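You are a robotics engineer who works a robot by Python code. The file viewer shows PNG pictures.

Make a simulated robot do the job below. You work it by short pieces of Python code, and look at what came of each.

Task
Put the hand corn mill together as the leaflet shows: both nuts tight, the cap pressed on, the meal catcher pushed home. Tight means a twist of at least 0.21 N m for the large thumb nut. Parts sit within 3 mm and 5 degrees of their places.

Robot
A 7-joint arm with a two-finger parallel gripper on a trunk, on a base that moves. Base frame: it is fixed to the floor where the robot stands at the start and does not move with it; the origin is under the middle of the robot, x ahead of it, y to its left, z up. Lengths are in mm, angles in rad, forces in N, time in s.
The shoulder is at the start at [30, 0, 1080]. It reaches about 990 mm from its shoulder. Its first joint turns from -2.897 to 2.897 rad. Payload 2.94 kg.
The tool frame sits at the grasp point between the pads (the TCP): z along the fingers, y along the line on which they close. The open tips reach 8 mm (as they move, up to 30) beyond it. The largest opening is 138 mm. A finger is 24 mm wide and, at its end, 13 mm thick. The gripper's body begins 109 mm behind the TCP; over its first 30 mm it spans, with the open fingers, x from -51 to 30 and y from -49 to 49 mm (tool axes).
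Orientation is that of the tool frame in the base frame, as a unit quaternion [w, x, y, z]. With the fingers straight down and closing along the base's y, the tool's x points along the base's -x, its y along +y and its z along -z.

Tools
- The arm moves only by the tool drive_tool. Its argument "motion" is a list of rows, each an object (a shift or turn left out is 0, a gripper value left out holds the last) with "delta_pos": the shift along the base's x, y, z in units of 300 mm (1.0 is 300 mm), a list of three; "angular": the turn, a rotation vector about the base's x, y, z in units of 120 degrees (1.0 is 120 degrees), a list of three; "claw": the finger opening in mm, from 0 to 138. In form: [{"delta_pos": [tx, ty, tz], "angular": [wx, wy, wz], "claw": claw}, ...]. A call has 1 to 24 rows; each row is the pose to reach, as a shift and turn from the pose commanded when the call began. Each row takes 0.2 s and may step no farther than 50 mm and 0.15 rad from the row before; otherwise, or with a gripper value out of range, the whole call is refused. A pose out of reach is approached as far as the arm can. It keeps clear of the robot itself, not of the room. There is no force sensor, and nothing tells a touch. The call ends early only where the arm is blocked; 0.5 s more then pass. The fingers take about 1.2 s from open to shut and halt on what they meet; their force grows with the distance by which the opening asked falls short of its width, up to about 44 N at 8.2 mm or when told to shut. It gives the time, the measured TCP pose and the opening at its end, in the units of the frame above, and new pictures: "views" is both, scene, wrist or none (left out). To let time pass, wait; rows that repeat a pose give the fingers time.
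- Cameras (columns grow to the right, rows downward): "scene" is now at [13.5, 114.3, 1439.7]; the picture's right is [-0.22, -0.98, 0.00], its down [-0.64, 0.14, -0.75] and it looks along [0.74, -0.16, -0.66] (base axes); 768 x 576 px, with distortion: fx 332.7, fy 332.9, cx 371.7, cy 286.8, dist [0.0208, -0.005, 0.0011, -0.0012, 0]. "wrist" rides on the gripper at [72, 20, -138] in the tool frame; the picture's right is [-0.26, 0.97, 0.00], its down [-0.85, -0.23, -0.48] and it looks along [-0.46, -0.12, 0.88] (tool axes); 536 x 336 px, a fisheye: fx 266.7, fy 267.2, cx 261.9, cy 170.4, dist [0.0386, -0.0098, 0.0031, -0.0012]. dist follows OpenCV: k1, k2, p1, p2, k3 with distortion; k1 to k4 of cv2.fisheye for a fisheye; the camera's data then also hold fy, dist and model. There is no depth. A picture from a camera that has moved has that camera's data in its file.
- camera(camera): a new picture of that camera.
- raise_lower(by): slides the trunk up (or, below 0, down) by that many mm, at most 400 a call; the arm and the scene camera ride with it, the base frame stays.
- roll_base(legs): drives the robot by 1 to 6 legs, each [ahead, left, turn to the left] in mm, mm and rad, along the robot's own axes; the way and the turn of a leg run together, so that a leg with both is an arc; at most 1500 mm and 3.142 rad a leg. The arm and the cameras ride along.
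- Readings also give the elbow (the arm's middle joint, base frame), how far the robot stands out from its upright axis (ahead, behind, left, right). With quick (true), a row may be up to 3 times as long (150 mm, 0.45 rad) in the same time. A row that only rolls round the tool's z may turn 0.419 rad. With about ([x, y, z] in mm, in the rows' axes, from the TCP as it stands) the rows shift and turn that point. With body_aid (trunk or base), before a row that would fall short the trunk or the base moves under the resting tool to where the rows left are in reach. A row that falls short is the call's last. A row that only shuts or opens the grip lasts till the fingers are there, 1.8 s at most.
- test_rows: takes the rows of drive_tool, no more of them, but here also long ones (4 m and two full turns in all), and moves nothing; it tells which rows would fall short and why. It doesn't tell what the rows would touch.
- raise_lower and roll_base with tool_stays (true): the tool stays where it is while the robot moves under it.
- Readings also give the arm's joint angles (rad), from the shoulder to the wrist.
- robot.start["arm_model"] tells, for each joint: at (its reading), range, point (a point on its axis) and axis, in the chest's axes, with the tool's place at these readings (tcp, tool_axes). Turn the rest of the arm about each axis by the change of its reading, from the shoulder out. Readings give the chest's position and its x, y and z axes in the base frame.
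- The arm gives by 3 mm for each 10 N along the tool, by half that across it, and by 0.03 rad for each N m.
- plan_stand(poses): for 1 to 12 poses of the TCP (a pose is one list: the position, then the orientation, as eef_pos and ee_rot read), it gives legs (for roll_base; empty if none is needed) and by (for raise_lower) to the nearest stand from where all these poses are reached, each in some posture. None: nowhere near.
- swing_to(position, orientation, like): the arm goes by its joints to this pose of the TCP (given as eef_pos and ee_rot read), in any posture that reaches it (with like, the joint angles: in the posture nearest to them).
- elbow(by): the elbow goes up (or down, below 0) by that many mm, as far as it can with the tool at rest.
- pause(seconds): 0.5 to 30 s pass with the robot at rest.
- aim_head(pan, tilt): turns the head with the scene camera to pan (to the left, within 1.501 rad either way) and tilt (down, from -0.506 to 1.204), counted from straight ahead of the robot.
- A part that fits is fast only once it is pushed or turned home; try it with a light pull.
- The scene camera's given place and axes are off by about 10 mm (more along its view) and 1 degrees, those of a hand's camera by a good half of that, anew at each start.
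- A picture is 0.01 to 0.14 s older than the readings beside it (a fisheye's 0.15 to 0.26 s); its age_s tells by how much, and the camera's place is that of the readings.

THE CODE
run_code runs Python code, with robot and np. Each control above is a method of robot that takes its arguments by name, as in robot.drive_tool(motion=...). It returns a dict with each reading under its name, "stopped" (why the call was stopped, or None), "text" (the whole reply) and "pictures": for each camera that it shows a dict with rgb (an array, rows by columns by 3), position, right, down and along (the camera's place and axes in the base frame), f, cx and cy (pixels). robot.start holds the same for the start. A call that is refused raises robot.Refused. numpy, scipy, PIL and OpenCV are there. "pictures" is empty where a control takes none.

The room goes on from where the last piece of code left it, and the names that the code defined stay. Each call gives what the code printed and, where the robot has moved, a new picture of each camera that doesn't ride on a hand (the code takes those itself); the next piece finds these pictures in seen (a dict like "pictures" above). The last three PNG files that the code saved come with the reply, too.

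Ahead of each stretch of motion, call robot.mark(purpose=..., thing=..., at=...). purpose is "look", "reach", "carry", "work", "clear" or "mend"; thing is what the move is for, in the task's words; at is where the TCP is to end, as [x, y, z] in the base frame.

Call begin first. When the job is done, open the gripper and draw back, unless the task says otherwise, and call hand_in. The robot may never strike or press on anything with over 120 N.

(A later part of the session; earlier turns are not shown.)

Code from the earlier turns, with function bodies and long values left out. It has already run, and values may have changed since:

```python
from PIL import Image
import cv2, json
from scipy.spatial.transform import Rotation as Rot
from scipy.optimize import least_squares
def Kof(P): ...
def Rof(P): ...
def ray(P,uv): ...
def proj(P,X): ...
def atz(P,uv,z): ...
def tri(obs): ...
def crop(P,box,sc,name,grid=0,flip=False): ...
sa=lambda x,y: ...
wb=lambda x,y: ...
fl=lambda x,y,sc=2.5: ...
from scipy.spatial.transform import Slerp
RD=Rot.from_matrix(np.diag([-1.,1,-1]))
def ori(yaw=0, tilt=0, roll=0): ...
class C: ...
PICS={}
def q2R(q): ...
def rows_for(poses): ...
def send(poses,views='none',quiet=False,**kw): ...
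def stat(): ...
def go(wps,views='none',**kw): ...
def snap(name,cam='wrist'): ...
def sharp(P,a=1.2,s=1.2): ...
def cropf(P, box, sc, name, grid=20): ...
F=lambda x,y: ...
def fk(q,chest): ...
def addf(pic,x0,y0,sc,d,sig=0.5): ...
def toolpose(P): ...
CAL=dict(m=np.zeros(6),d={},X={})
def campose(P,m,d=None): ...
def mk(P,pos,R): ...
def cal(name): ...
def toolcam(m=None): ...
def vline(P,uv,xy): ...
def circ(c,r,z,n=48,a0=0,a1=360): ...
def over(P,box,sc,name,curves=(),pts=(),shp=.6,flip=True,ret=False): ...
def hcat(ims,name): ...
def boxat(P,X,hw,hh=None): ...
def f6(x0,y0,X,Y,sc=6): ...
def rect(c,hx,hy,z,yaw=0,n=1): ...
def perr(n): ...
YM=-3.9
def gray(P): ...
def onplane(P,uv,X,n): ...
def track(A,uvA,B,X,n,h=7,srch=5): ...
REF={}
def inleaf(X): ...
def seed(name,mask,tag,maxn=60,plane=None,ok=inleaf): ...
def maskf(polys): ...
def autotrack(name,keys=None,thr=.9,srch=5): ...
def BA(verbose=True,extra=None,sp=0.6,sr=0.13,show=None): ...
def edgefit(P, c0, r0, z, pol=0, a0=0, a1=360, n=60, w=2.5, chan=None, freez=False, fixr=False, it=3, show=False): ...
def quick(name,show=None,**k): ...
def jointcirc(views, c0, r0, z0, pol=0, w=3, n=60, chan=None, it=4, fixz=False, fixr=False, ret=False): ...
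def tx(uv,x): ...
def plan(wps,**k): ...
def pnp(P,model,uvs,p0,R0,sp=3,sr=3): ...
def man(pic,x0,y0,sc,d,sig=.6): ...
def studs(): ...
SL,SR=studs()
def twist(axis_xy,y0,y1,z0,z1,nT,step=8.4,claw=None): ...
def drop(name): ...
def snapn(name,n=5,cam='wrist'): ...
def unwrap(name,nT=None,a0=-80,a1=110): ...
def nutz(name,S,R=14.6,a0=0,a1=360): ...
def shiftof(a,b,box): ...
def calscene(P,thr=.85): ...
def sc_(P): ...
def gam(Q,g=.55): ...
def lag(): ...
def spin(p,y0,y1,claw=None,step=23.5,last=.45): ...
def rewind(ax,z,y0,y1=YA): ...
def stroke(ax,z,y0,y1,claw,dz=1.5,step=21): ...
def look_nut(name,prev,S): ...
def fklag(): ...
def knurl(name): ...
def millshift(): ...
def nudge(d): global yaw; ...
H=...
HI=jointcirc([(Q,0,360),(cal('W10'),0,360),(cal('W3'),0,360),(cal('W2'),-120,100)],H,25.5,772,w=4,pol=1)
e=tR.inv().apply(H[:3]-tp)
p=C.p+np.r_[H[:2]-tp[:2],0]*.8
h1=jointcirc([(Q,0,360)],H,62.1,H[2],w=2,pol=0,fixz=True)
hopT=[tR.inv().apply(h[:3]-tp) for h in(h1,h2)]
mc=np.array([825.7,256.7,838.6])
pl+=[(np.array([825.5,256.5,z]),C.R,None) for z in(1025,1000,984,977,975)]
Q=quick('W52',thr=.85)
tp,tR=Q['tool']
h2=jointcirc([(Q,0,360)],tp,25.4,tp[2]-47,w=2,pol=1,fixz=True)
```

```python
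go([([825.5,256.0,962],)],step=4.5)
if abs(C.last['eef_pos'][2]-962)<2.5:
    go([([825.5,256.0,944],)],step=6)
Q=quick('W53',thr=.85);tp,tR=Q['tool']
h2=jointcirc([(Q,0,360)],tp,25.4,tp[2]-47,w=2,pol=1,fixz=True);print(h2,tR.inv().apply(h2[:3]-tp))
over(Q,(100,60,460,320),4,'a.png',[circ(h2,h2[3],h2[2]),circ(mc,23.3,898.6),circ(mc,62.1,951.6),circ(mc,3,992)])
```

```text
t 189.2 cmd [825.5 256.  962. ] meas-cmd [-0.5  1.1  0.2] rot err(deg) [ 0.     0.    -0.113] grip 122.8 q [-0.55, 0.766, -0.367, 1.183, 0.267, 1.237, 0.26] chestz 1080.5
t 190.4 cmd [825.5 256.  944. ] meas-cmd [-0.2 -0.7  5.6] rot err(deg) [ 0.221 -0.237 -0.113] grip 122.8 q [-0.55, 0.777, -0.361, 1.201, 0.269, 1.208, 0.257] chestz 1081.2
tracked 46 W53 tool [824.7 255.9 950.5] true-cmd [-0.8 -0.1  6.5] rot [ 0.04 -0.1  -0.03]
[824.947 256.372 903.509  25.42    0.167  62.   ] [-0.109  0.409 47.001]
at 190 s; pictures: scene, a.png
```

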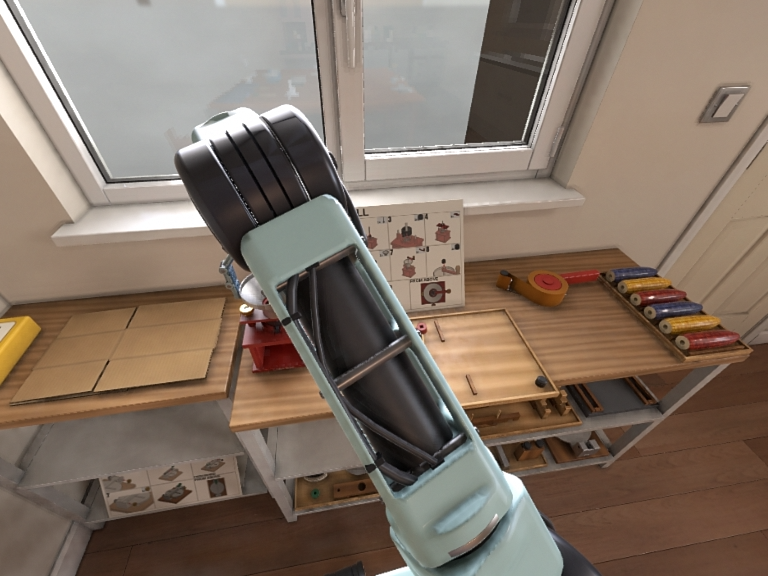

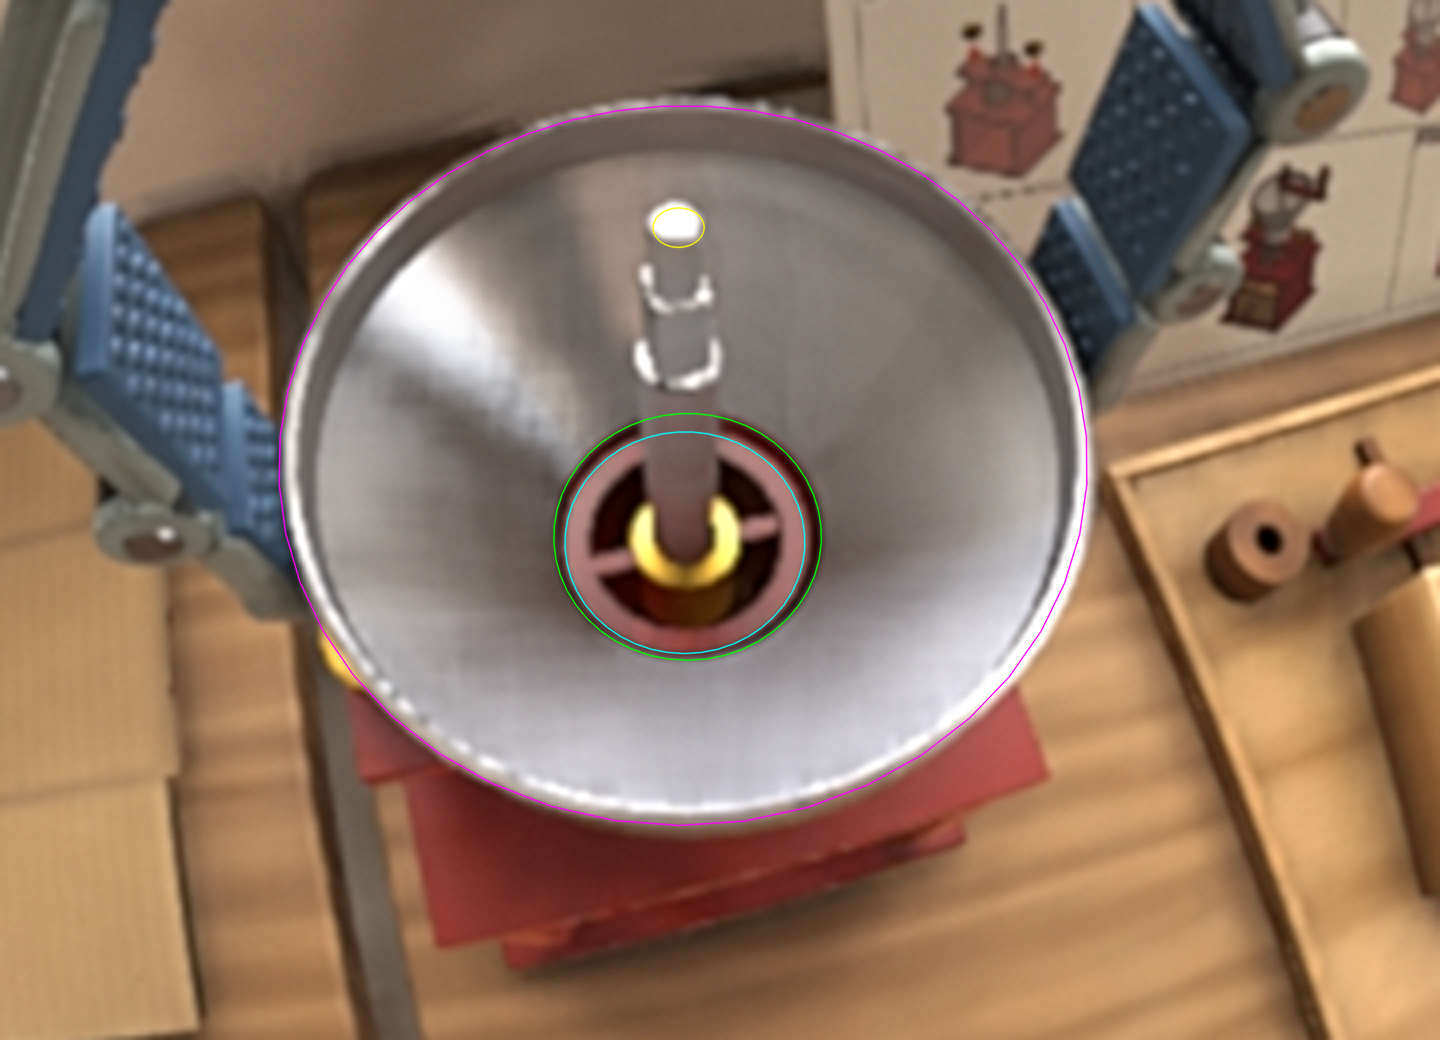

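```python
cc=np.array([790,-40,770])
def tile(names,X,hw,hh,sc,name,curves=(),pts=(),cols=2):
    ims=[];bx={}
    for n in names:
        Q=cal(n);b=[int(v) for v in boxat(Q,X,hw,hh)];b[0]=max(b[0],0);b[1]=max(b[1],0);bx[n]=b[:2]
        im=over(Q,b,sc,'',curves,pts,ret=True);im=np.pad(im,((0,max(0,int(2*hh*sc)+2*sc-im.shape[0])),(0,max(0,int(2*hw*sc)+2*sc-im.shape[1])),(0,0)))[:2*hh*sc,:2*hw*sc].copy();cv2.putText(im,n,(5,18),0,.6,(0,255,255),1);ims.append(im)
    while len(ims)%cols: ims.append(ims[0]*0)
    Image.fromarray(np.vstack([np.hstack(ims[i:i+cols]) for i in range(0,len(ims),cols)])).save(name);return bx
BX=tile(['W3','W4','W26','W38','W17','W49'],cc,62,34,6,'a.png');print(BX)
crop(sharp(PICS['W23']),(0,0,536,336),1,'c.png');cropf(sharp(PICS['W23'],.6),(310,200,420,336),8,'b.png',10)
```

```text
{'W3': [278, 198], 'W4': [282, 186], 'W26': [28, 235], 'W38': [21, 186], 'W17': [40, 79], 'W49': [61, 176]}
at 190 s; pictures: a.png, c.png, b.png
```

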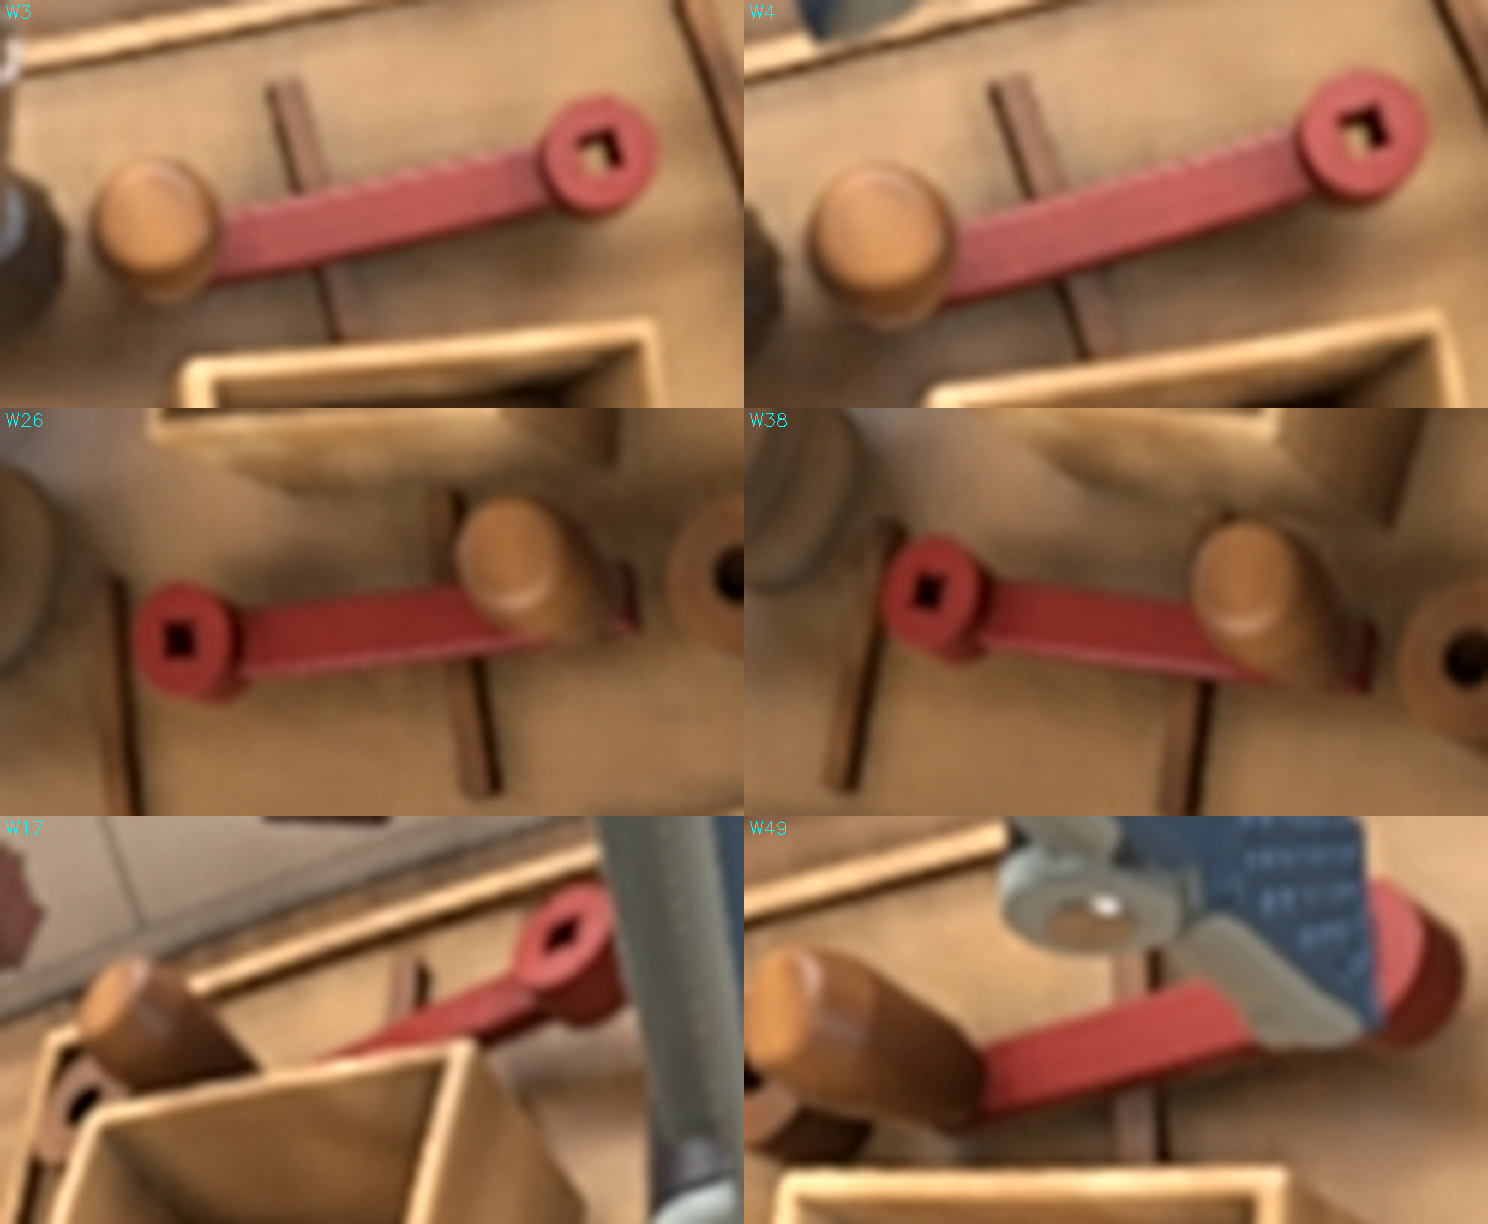

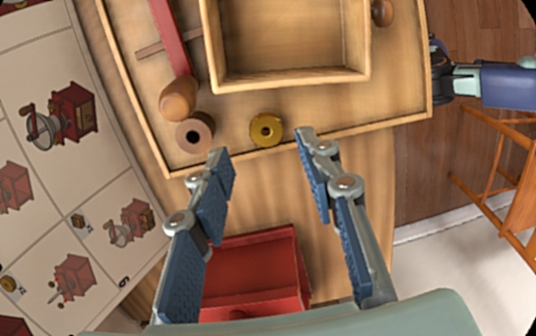

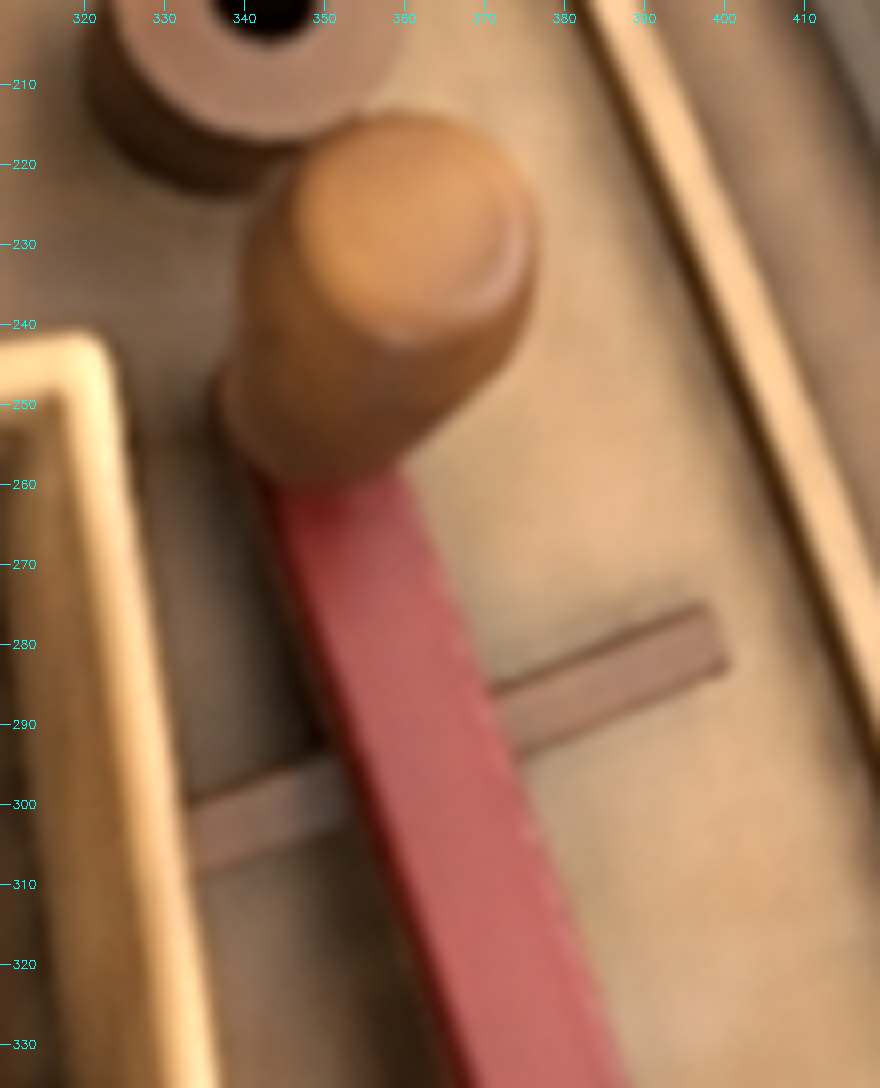

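```python
ED={'W3':((278,198,6),[(230,213),(535,147)],[(235,275),(545,203)]),'W4':((282,186,6),[(216,222),(551,131)],[(211,293),(561,194)]),
'W26':((28,235,6),[(250,260),(540,227)],[(245,203),(455,179)]),'W38':((21,186,6),[(246,228),(536,266)],[(251,174),(448,199)]),
'W23':((310,200,8),[(403,470),(635,1080)],[(275,500),(478,1080)]),'W49':((61,176,6),[(246,240),(456,164)],[(241,299),(506,219)])}
def crR(x): return Rot.from_euler('z',x[2],degrees=True)*Rot.from_euler('x',x[3],degrees=True)*Rot.from_euler('y',x[4],degrees=True)
def f(x):
    R=crR(x);c=np.array([x[0],-40,x[1]]);u=R.apply([0,1,0]);o=[]
    for n,((x0,y0,sc),b,fr) in ED.items():
        P=cal(n)
        for sgn,L in((1,b),(-1,fr)):
            p0=c+R.apply([sgn*x[5],0,0])
            for uv in L:
                d=ray(P,f6(x0,y0,*uv,sc));nn=np.cross(d,u);o.append(np.dot(p0-P['position'],nn)/np.linalg.norm(nn))
    return np.r_[o,x[4]*.3]
s=least_squares(f,[788,765,-4,-12,0,8]);CRX=s.x;print(s.x,np.abs(s.fun).max(),np.sqrt(np.diag(np.linalg.inv(s.jac.T@s.jac)))*.3)
kn=tri([(cal('W3'),f6(278,198,155,218)),(cal('W4'),f6(282,186,137,222)),(cal('W23'),f6(310,200,410,228,8)),(cal('W26'),f6(28,235,511,148)),(cal('W38'),f6(21,186,501,170)),(cal('W17'),f6(40,79,118,187)),(cal('W49'),f6(61,176,31,189))]);print(kn)
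hub=CAL['X']['crank'];Rc=crR(CRX);print(hub,Rc.inv().apply(kn[0]-hub),Rc.inv().apply(np.array([CRX[0],-40,CRX[1]])-hub))
def crank_model(p,R,hz=14):
    cs=[circ((0,0),13,0),circ((0,0),13,-hz),rect((0,0),4.5,4.5,0),rect((0,58),8,50,-4),circ((0,100),10,44)]
    return [R.apply(c)+p for c in cs]
tile(['W4','W17','W38','W49'],cc,62,34,6,'a.png',crank_model(hub,Rc))
cvq=[rect(mc,4.2,4.2,977,YM),rect(mc,4.2,4.2,962.5,YM),circ(mc,6,962.5),circ(mc,3,992.3)]
tile(['W22','W53','W48','W43'],[*mc[:2],975],28,40,9,'b.png',cvq,cols=4)
```

```text
[790.527 763.523  -6.897 -12.251  -0.869   6.541] 1.6619124979113025 [0.072 0.239 0.125 0.414 0.898 0.065]
(array([796.518,  12.796, 799.731]), array([0.526, 0.789, 0.804, 0.478, 0.157, 0.516, 1.011]))
[785.045 -89.396 780.785] [-0.271 96.468 40.344] [-0.586 52.228 -6.314]
at 190 s; pictures: a.png
```

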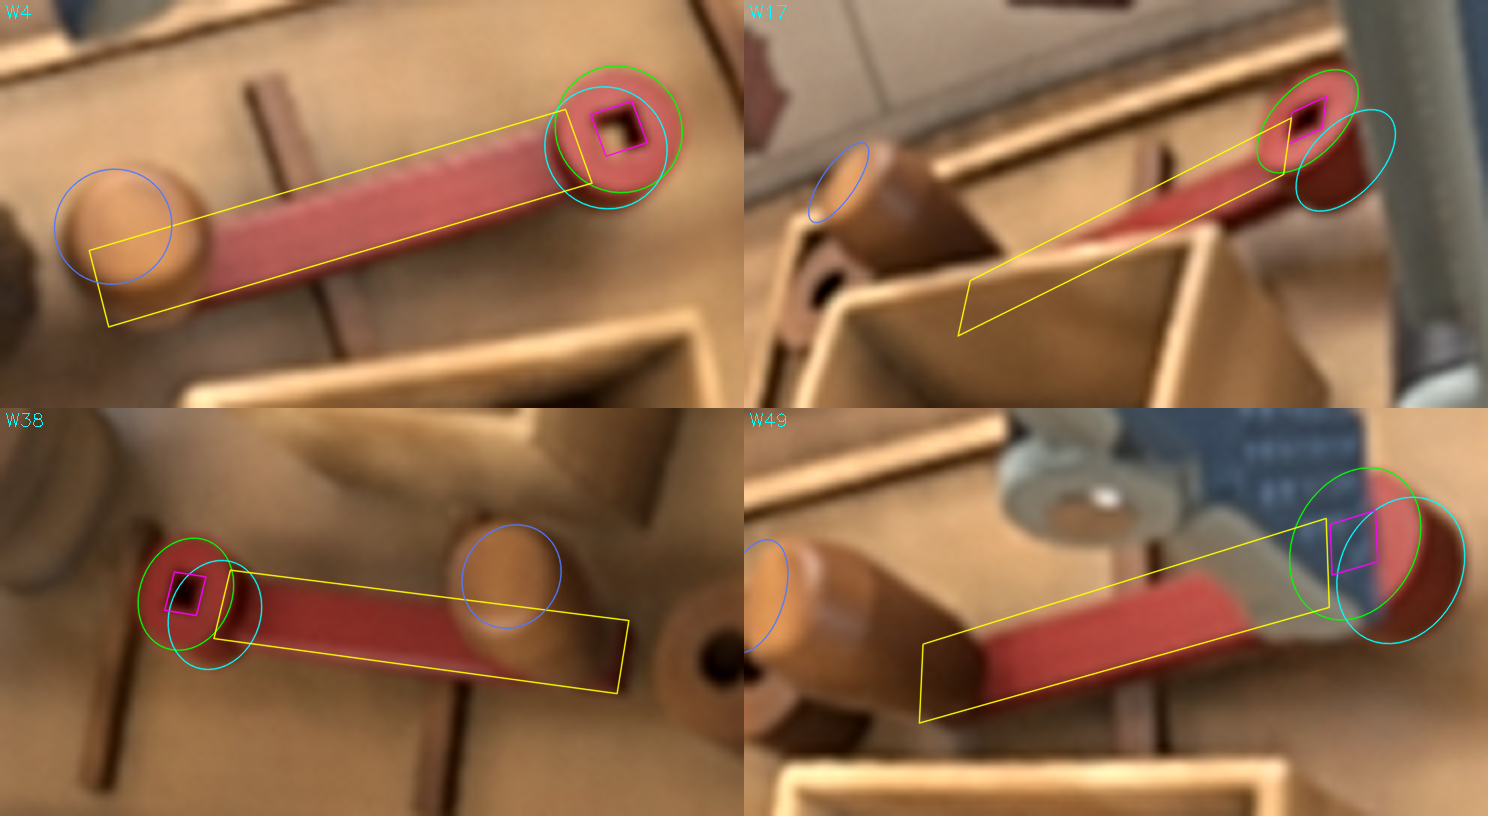

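```python
BX=tile(['W22','W53','W48','W43'],[*mc[:2],975],24,42,9,'b.png',cvq,cols=4)
tile(['W22','W53','W48','W43'],[*mc[:2],975],24,42,9,'a.png',[],cols=4);print(BX)
```

```text
{'W22': [247, 40], 'W53': [245, 95], 'W48': [383, 54], 'W43': [123, 89]}
at 190 s; pictures: b.png, a.png
```

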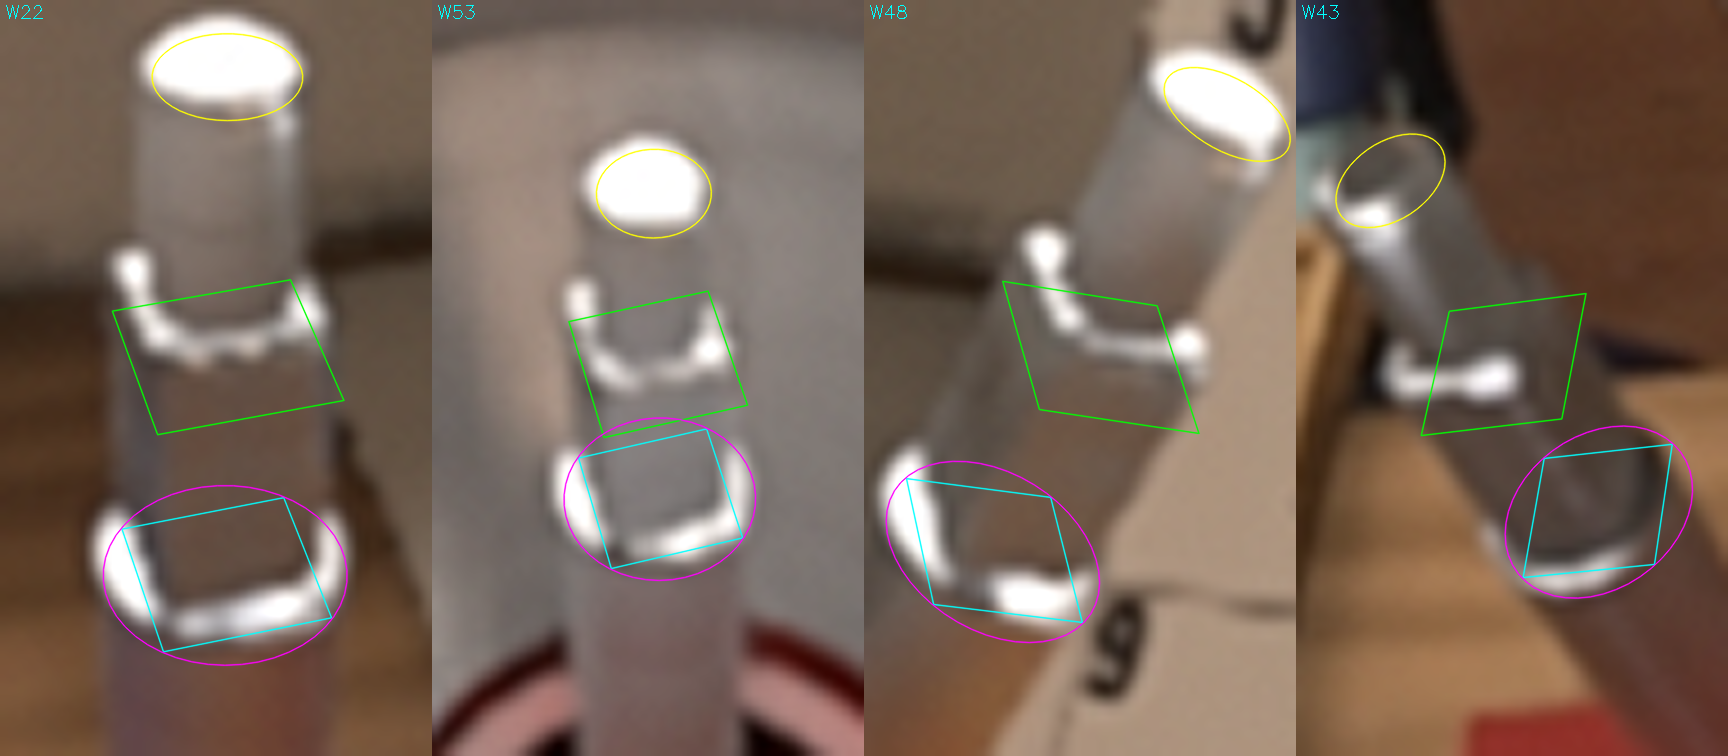

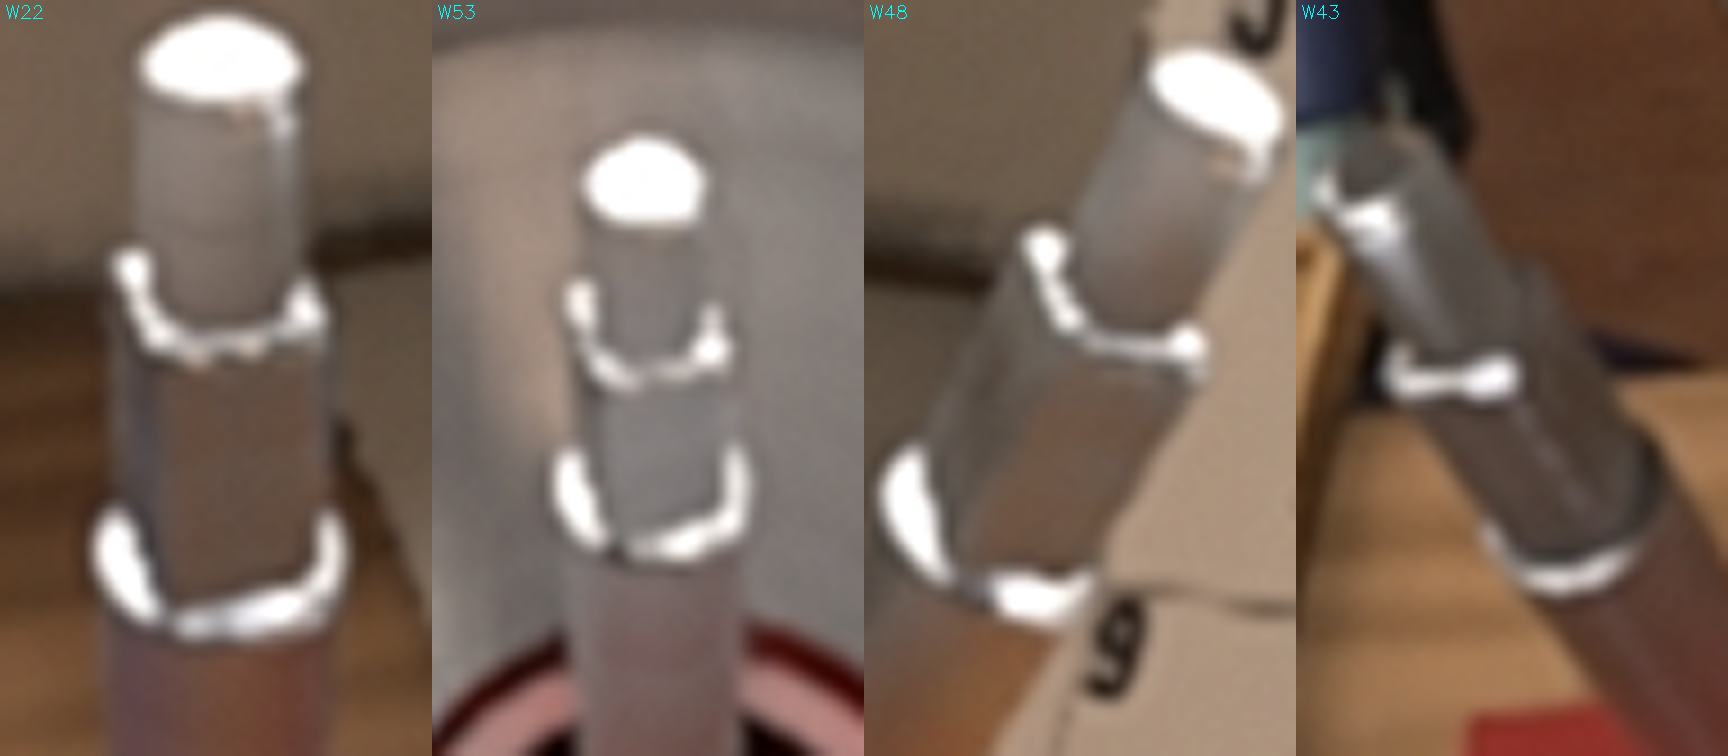

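```python
Rc=crR([0,0,-6.8,-12.25,0]);Rg=Rc*Rot.from_euler('z',90,degrees=True)*RD
pg=hub+Rc.apply([-.2,27,14]);print(pg)
for w in(22,24):
    ks=[pg+Rg.apply([x,w/2+20,-14]) for x in(-13.5,13.5)];X=CAL['X']
    print([(k.round(1),(k[0]-np.interp(k[1],[X['dBR'][1],X['dBL'][1]],[X['dBR'][0],X['dBL'][0]])).round(1)) for k in ks])
robot.mark(purpose='clear',thing='hopper',at=[745,245,1000])
send([(np.array([825.5,256.2,949.8]),C.R,138)],quiet=True)
pl=plan([([825.5,256.2,990],),([745,245,1000],ori(YM+3),130),([770,70,940],Slerp([0,1],Rot.concatenate([ori(YM),Rg]))(.6),60),(pg+Rc.apply([0,0,85]),Rg,24),(pg+Rc.apply([0,0,42]),Rg,24)],blend=30,ang=.14)
pl.append((pg+Rc.apply([0,0,40]),Rg,24))
print(len(pl),robot.test_rows(motion=rows_for(pl))['text'])
robot.mark(purpose='reach',thing='crank',at=[float(v) for v in pg])
send(pl)
Q=quick('W54',thr=.85)
def crank_model(p,R):
    cs=[circ((0,0),13,0),circ((0,0),13,-14),rect((0,0),4.5,4.5,0),rect((0,55),7,42,-6.3),circ((0,96.5),9,40.3)]
    return [R.apply(c)+p for c in cs]
over(Q,(130,60,420,320),4.5,'a.png',crank_model(CAL['X']['crank'],Rc),[CAL['X'][k] for k in['dBR','dBL']])
```

```text
[788.323 -60.224 788.737]
[(array([759.5, -40.5, 799.6]), np.float64(5.8)), (array([756.3, -66.7, 805.3]), np.float64(9.1))]
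[(array([758.5, -40.4, 799.6]), np.float64(4.8)), (array([755.3, -66.6, 805.3]), np.float64(8.0))]
17 every row is in reach
t 195.0 cmd [789.328 -51.796 827.826] meas-cmd [-0.128  1.996 -0.026] rot err(deg) [-0.121 -0.083 -0.124] grip 23.7 q [-0.061, 0.771, -0.197, 1.595, -0.112, 0.794, -1.452] chestz 1080.1
tracked 38 W54 tool [788.9 -50.1 828.1] true-cmd [-0.4  1.7  0.3] rot [-0.23 -0.18 -0.05]
at 195 s; pictures: scene, a.png
```

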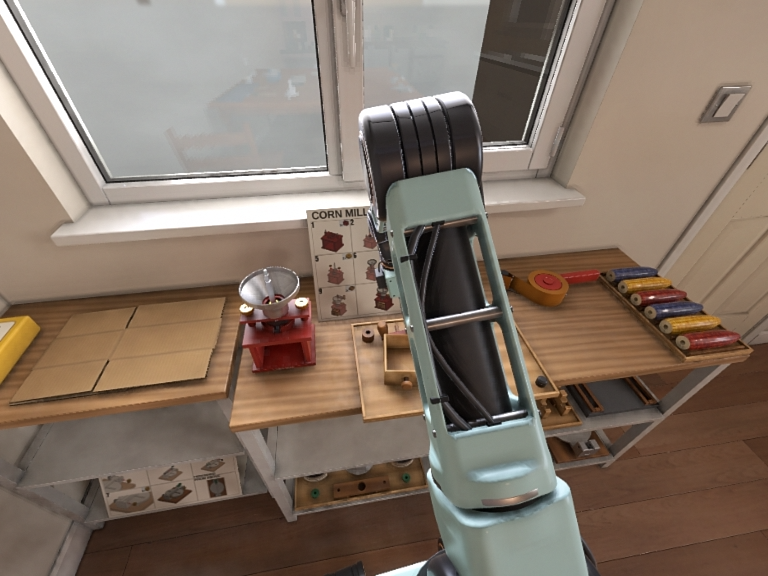

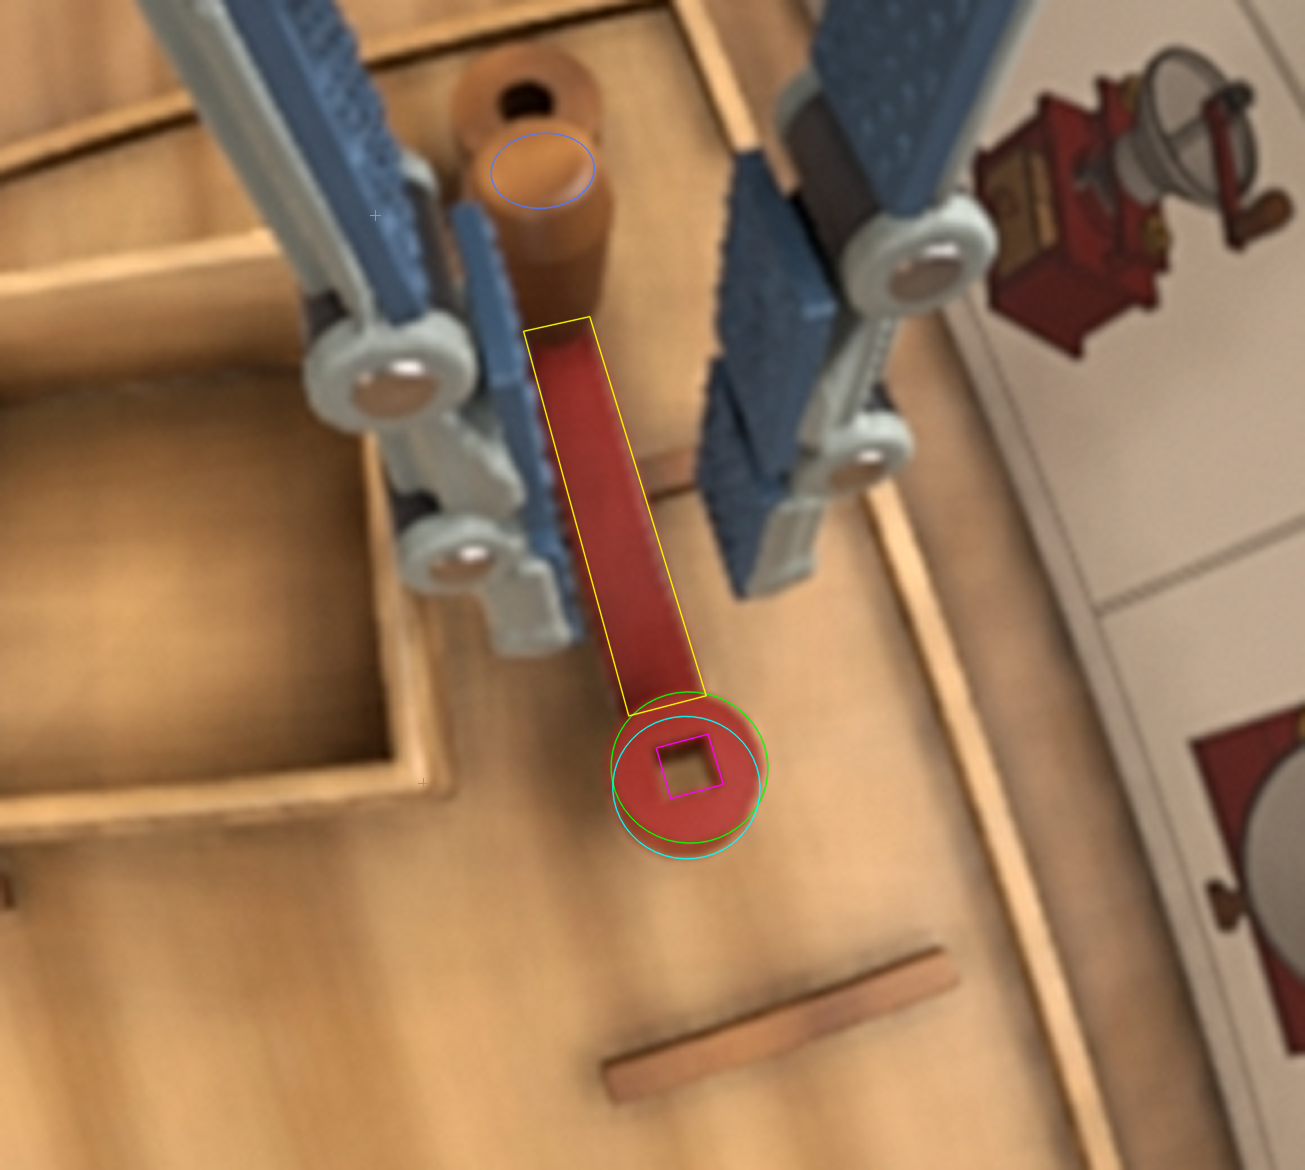

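```python
go([(pg+[.3,-1,0],Rg,24)],step=14)
Q=quick('W55',thr=.85);tp,tR=Q['tool'];hub=CAL['X']['crank'];e=tR.inv().apply(hub-tp);print(e,np.degrees((tR.inv()*Rg).as_rotvec()))
assert abs(e[1])<2
REF.pop('crank',None)
send([(C.p+tR.apply([0,e[1]*.7,0]),C.R,5)])
Q2=quick('W56',thr=.85)
hcat([over(q,(200,80,350,290),6,'',crank_model(hub,Rc),ret=True) for q in(Q,Q2)],'a.png')
```

```text
t 196.3 cmd [788.623 -61.224 788.737] meas-cmd [ 0.177 -0.276 -1.237] rot err(deg) [-0.113 -0.092 -0.199] grip 23.7 q [-0.037, 0.845, -0.19, 1.595, -0.115, 0.719, -1.454] chestz 1080.1
tracked 21 W55 tool [788.3 -61.  787.2] true-cmd [-0.3  0.3 -1.5] rot [-0.23 -0.24 -0.11]
[26.573 -0.203 12.448] [-0.235 -0.198 -0.168]
t 197.0 cmd [788.763 -61.241 788.738] meas-cmd [-0.063 -0.259 -1.638] rot err(deg) [-0.113 -0.092 -0.199] grip 15.9 q [-0.037, 0.845, -0.19, 1.595, -0.115, 0.719, -1.454] chestz 1080.1
tracked 22 W56 tool [788.3 -61.1 787.3] true-cmd [-0.5  0.2 -1.4] rot [-0.19 -0.28 -0.07]
at 197 s; pictures: scene, a.png
```

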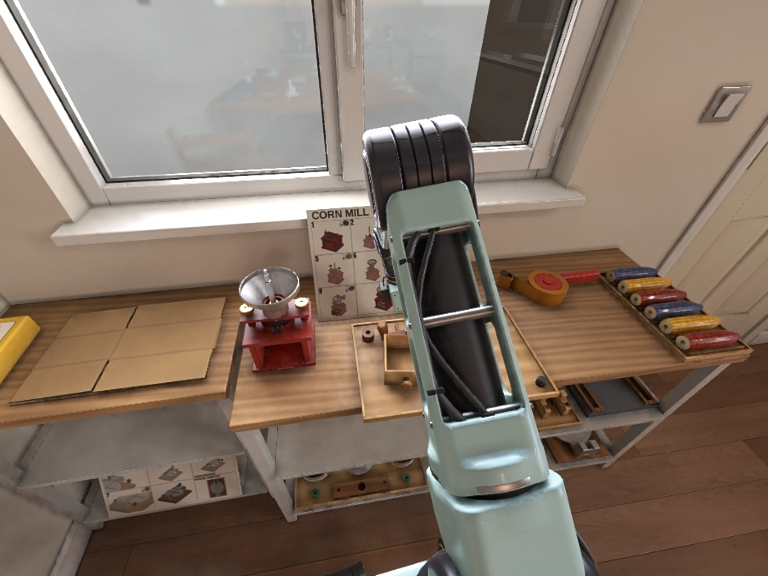

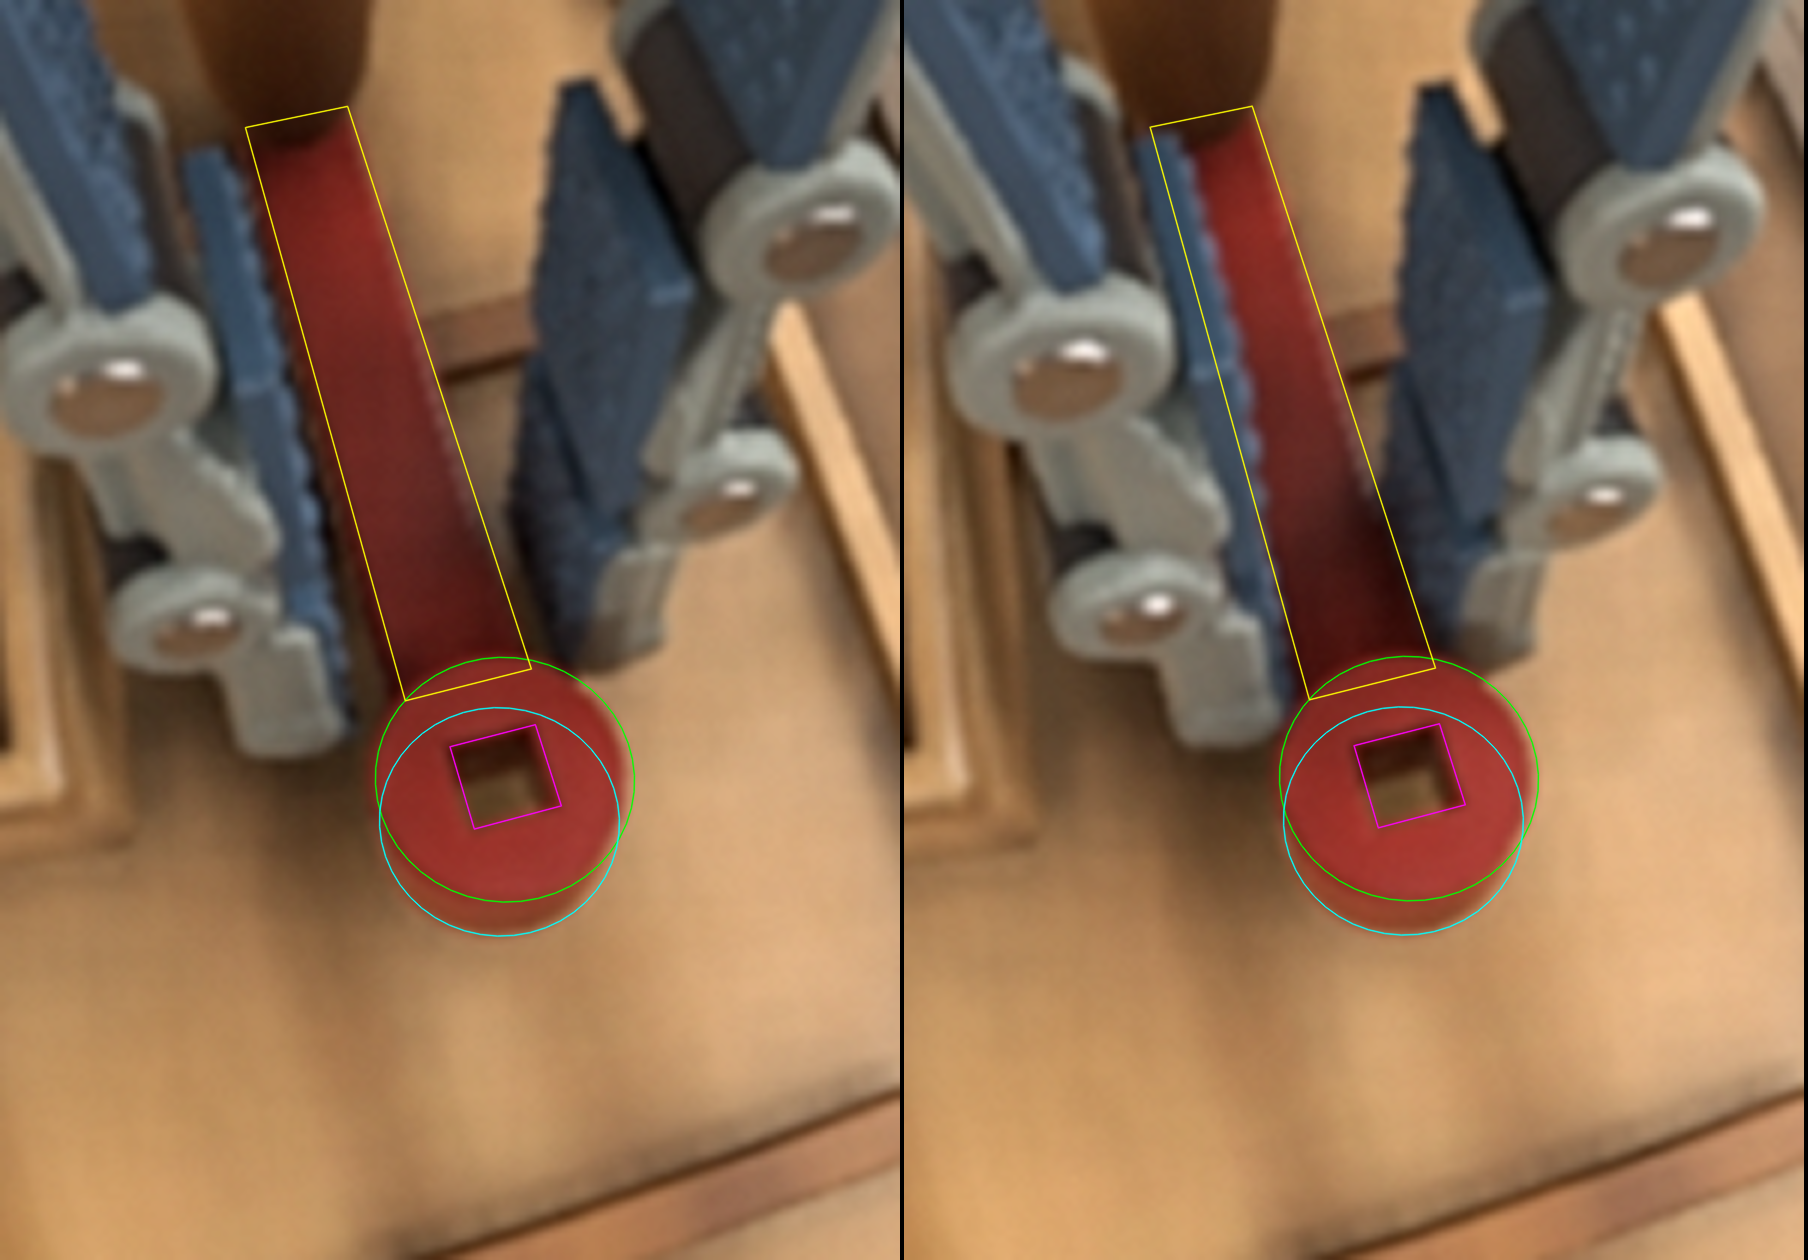

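```python
crT=np.array([26.4,0,12.4]);SH=np.array([825.9,257.0]);Rf=ori(YM-90)
pf=np.r_[SH-Rf.apply(crT)[:2],1030.];print(pf)
pl=plan([(C.p+[0,6,60],ori(80,0,0)*Rot.identity()),([795,20,990],ori(0)),(np.r_[pf[0]-4,pf[1]-60,1045],ori(-85)),(pf+[0,0,12],Rf),(pf+[0,0,2],Rf)],blend=25,ang=.14)
# the tilt is kept until the crank is off the tray
pl=plan([(C.p+[0,6,40],C.R),(C.p+[0,15,90],ori(70)),([795,20,990],ori(0)),(np.r_[pf[0]-4,pf[1]-60,1045],ori(-85)),(pf+[0,0,12],Rf),(pf+[0,0,1.5],Rf)],blend=25,ang=.14)
pl.append((pf,Rf,None));print(len(pl))
robot.mark(purpose='carry',thing='crank',at=[float(pf[0]),float(pf[1]),991])
send(pl)
Q=quick('W57',thr=.85);tp,tR=Q['tool']
Rin=Rg.inv()*Rc
hcat([over(q,(200,80,350,290),6,'',crank_model(q['tool'][0]+q['tool'][1].apply(crT),q['tool'][1]*Rin),ret=True) for q in(cal('W56'),Q)],'a.png')
over(Q,(0,0,536,336),3,'b.png',[rect(mc,60,75.2,838.6,YM,8),circ(SH,62.1,952.5),circ(SH,3,993)])
```

```text
[ 824.104  230.661 1030.   ]
27
t 203.1 cmd [ 824.104  230.661 1030.   ] meas-cmd [1.796 1.939 0.8  ] rot err(deg) [-0.078  0.084  0.252] grip 15.9 q [-0.663, 0.757, -0.686, 1.101, 0.456, 1.428, 1.691] chestz 1079.9
tracked 45 W57 tool [ 825.5  231.5 1031.4] true-cmd [1.4 0.9 1.4] rot [-0.21  0.08  0.11]
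at 203 s; pictures: scene, a.png, b.png
```

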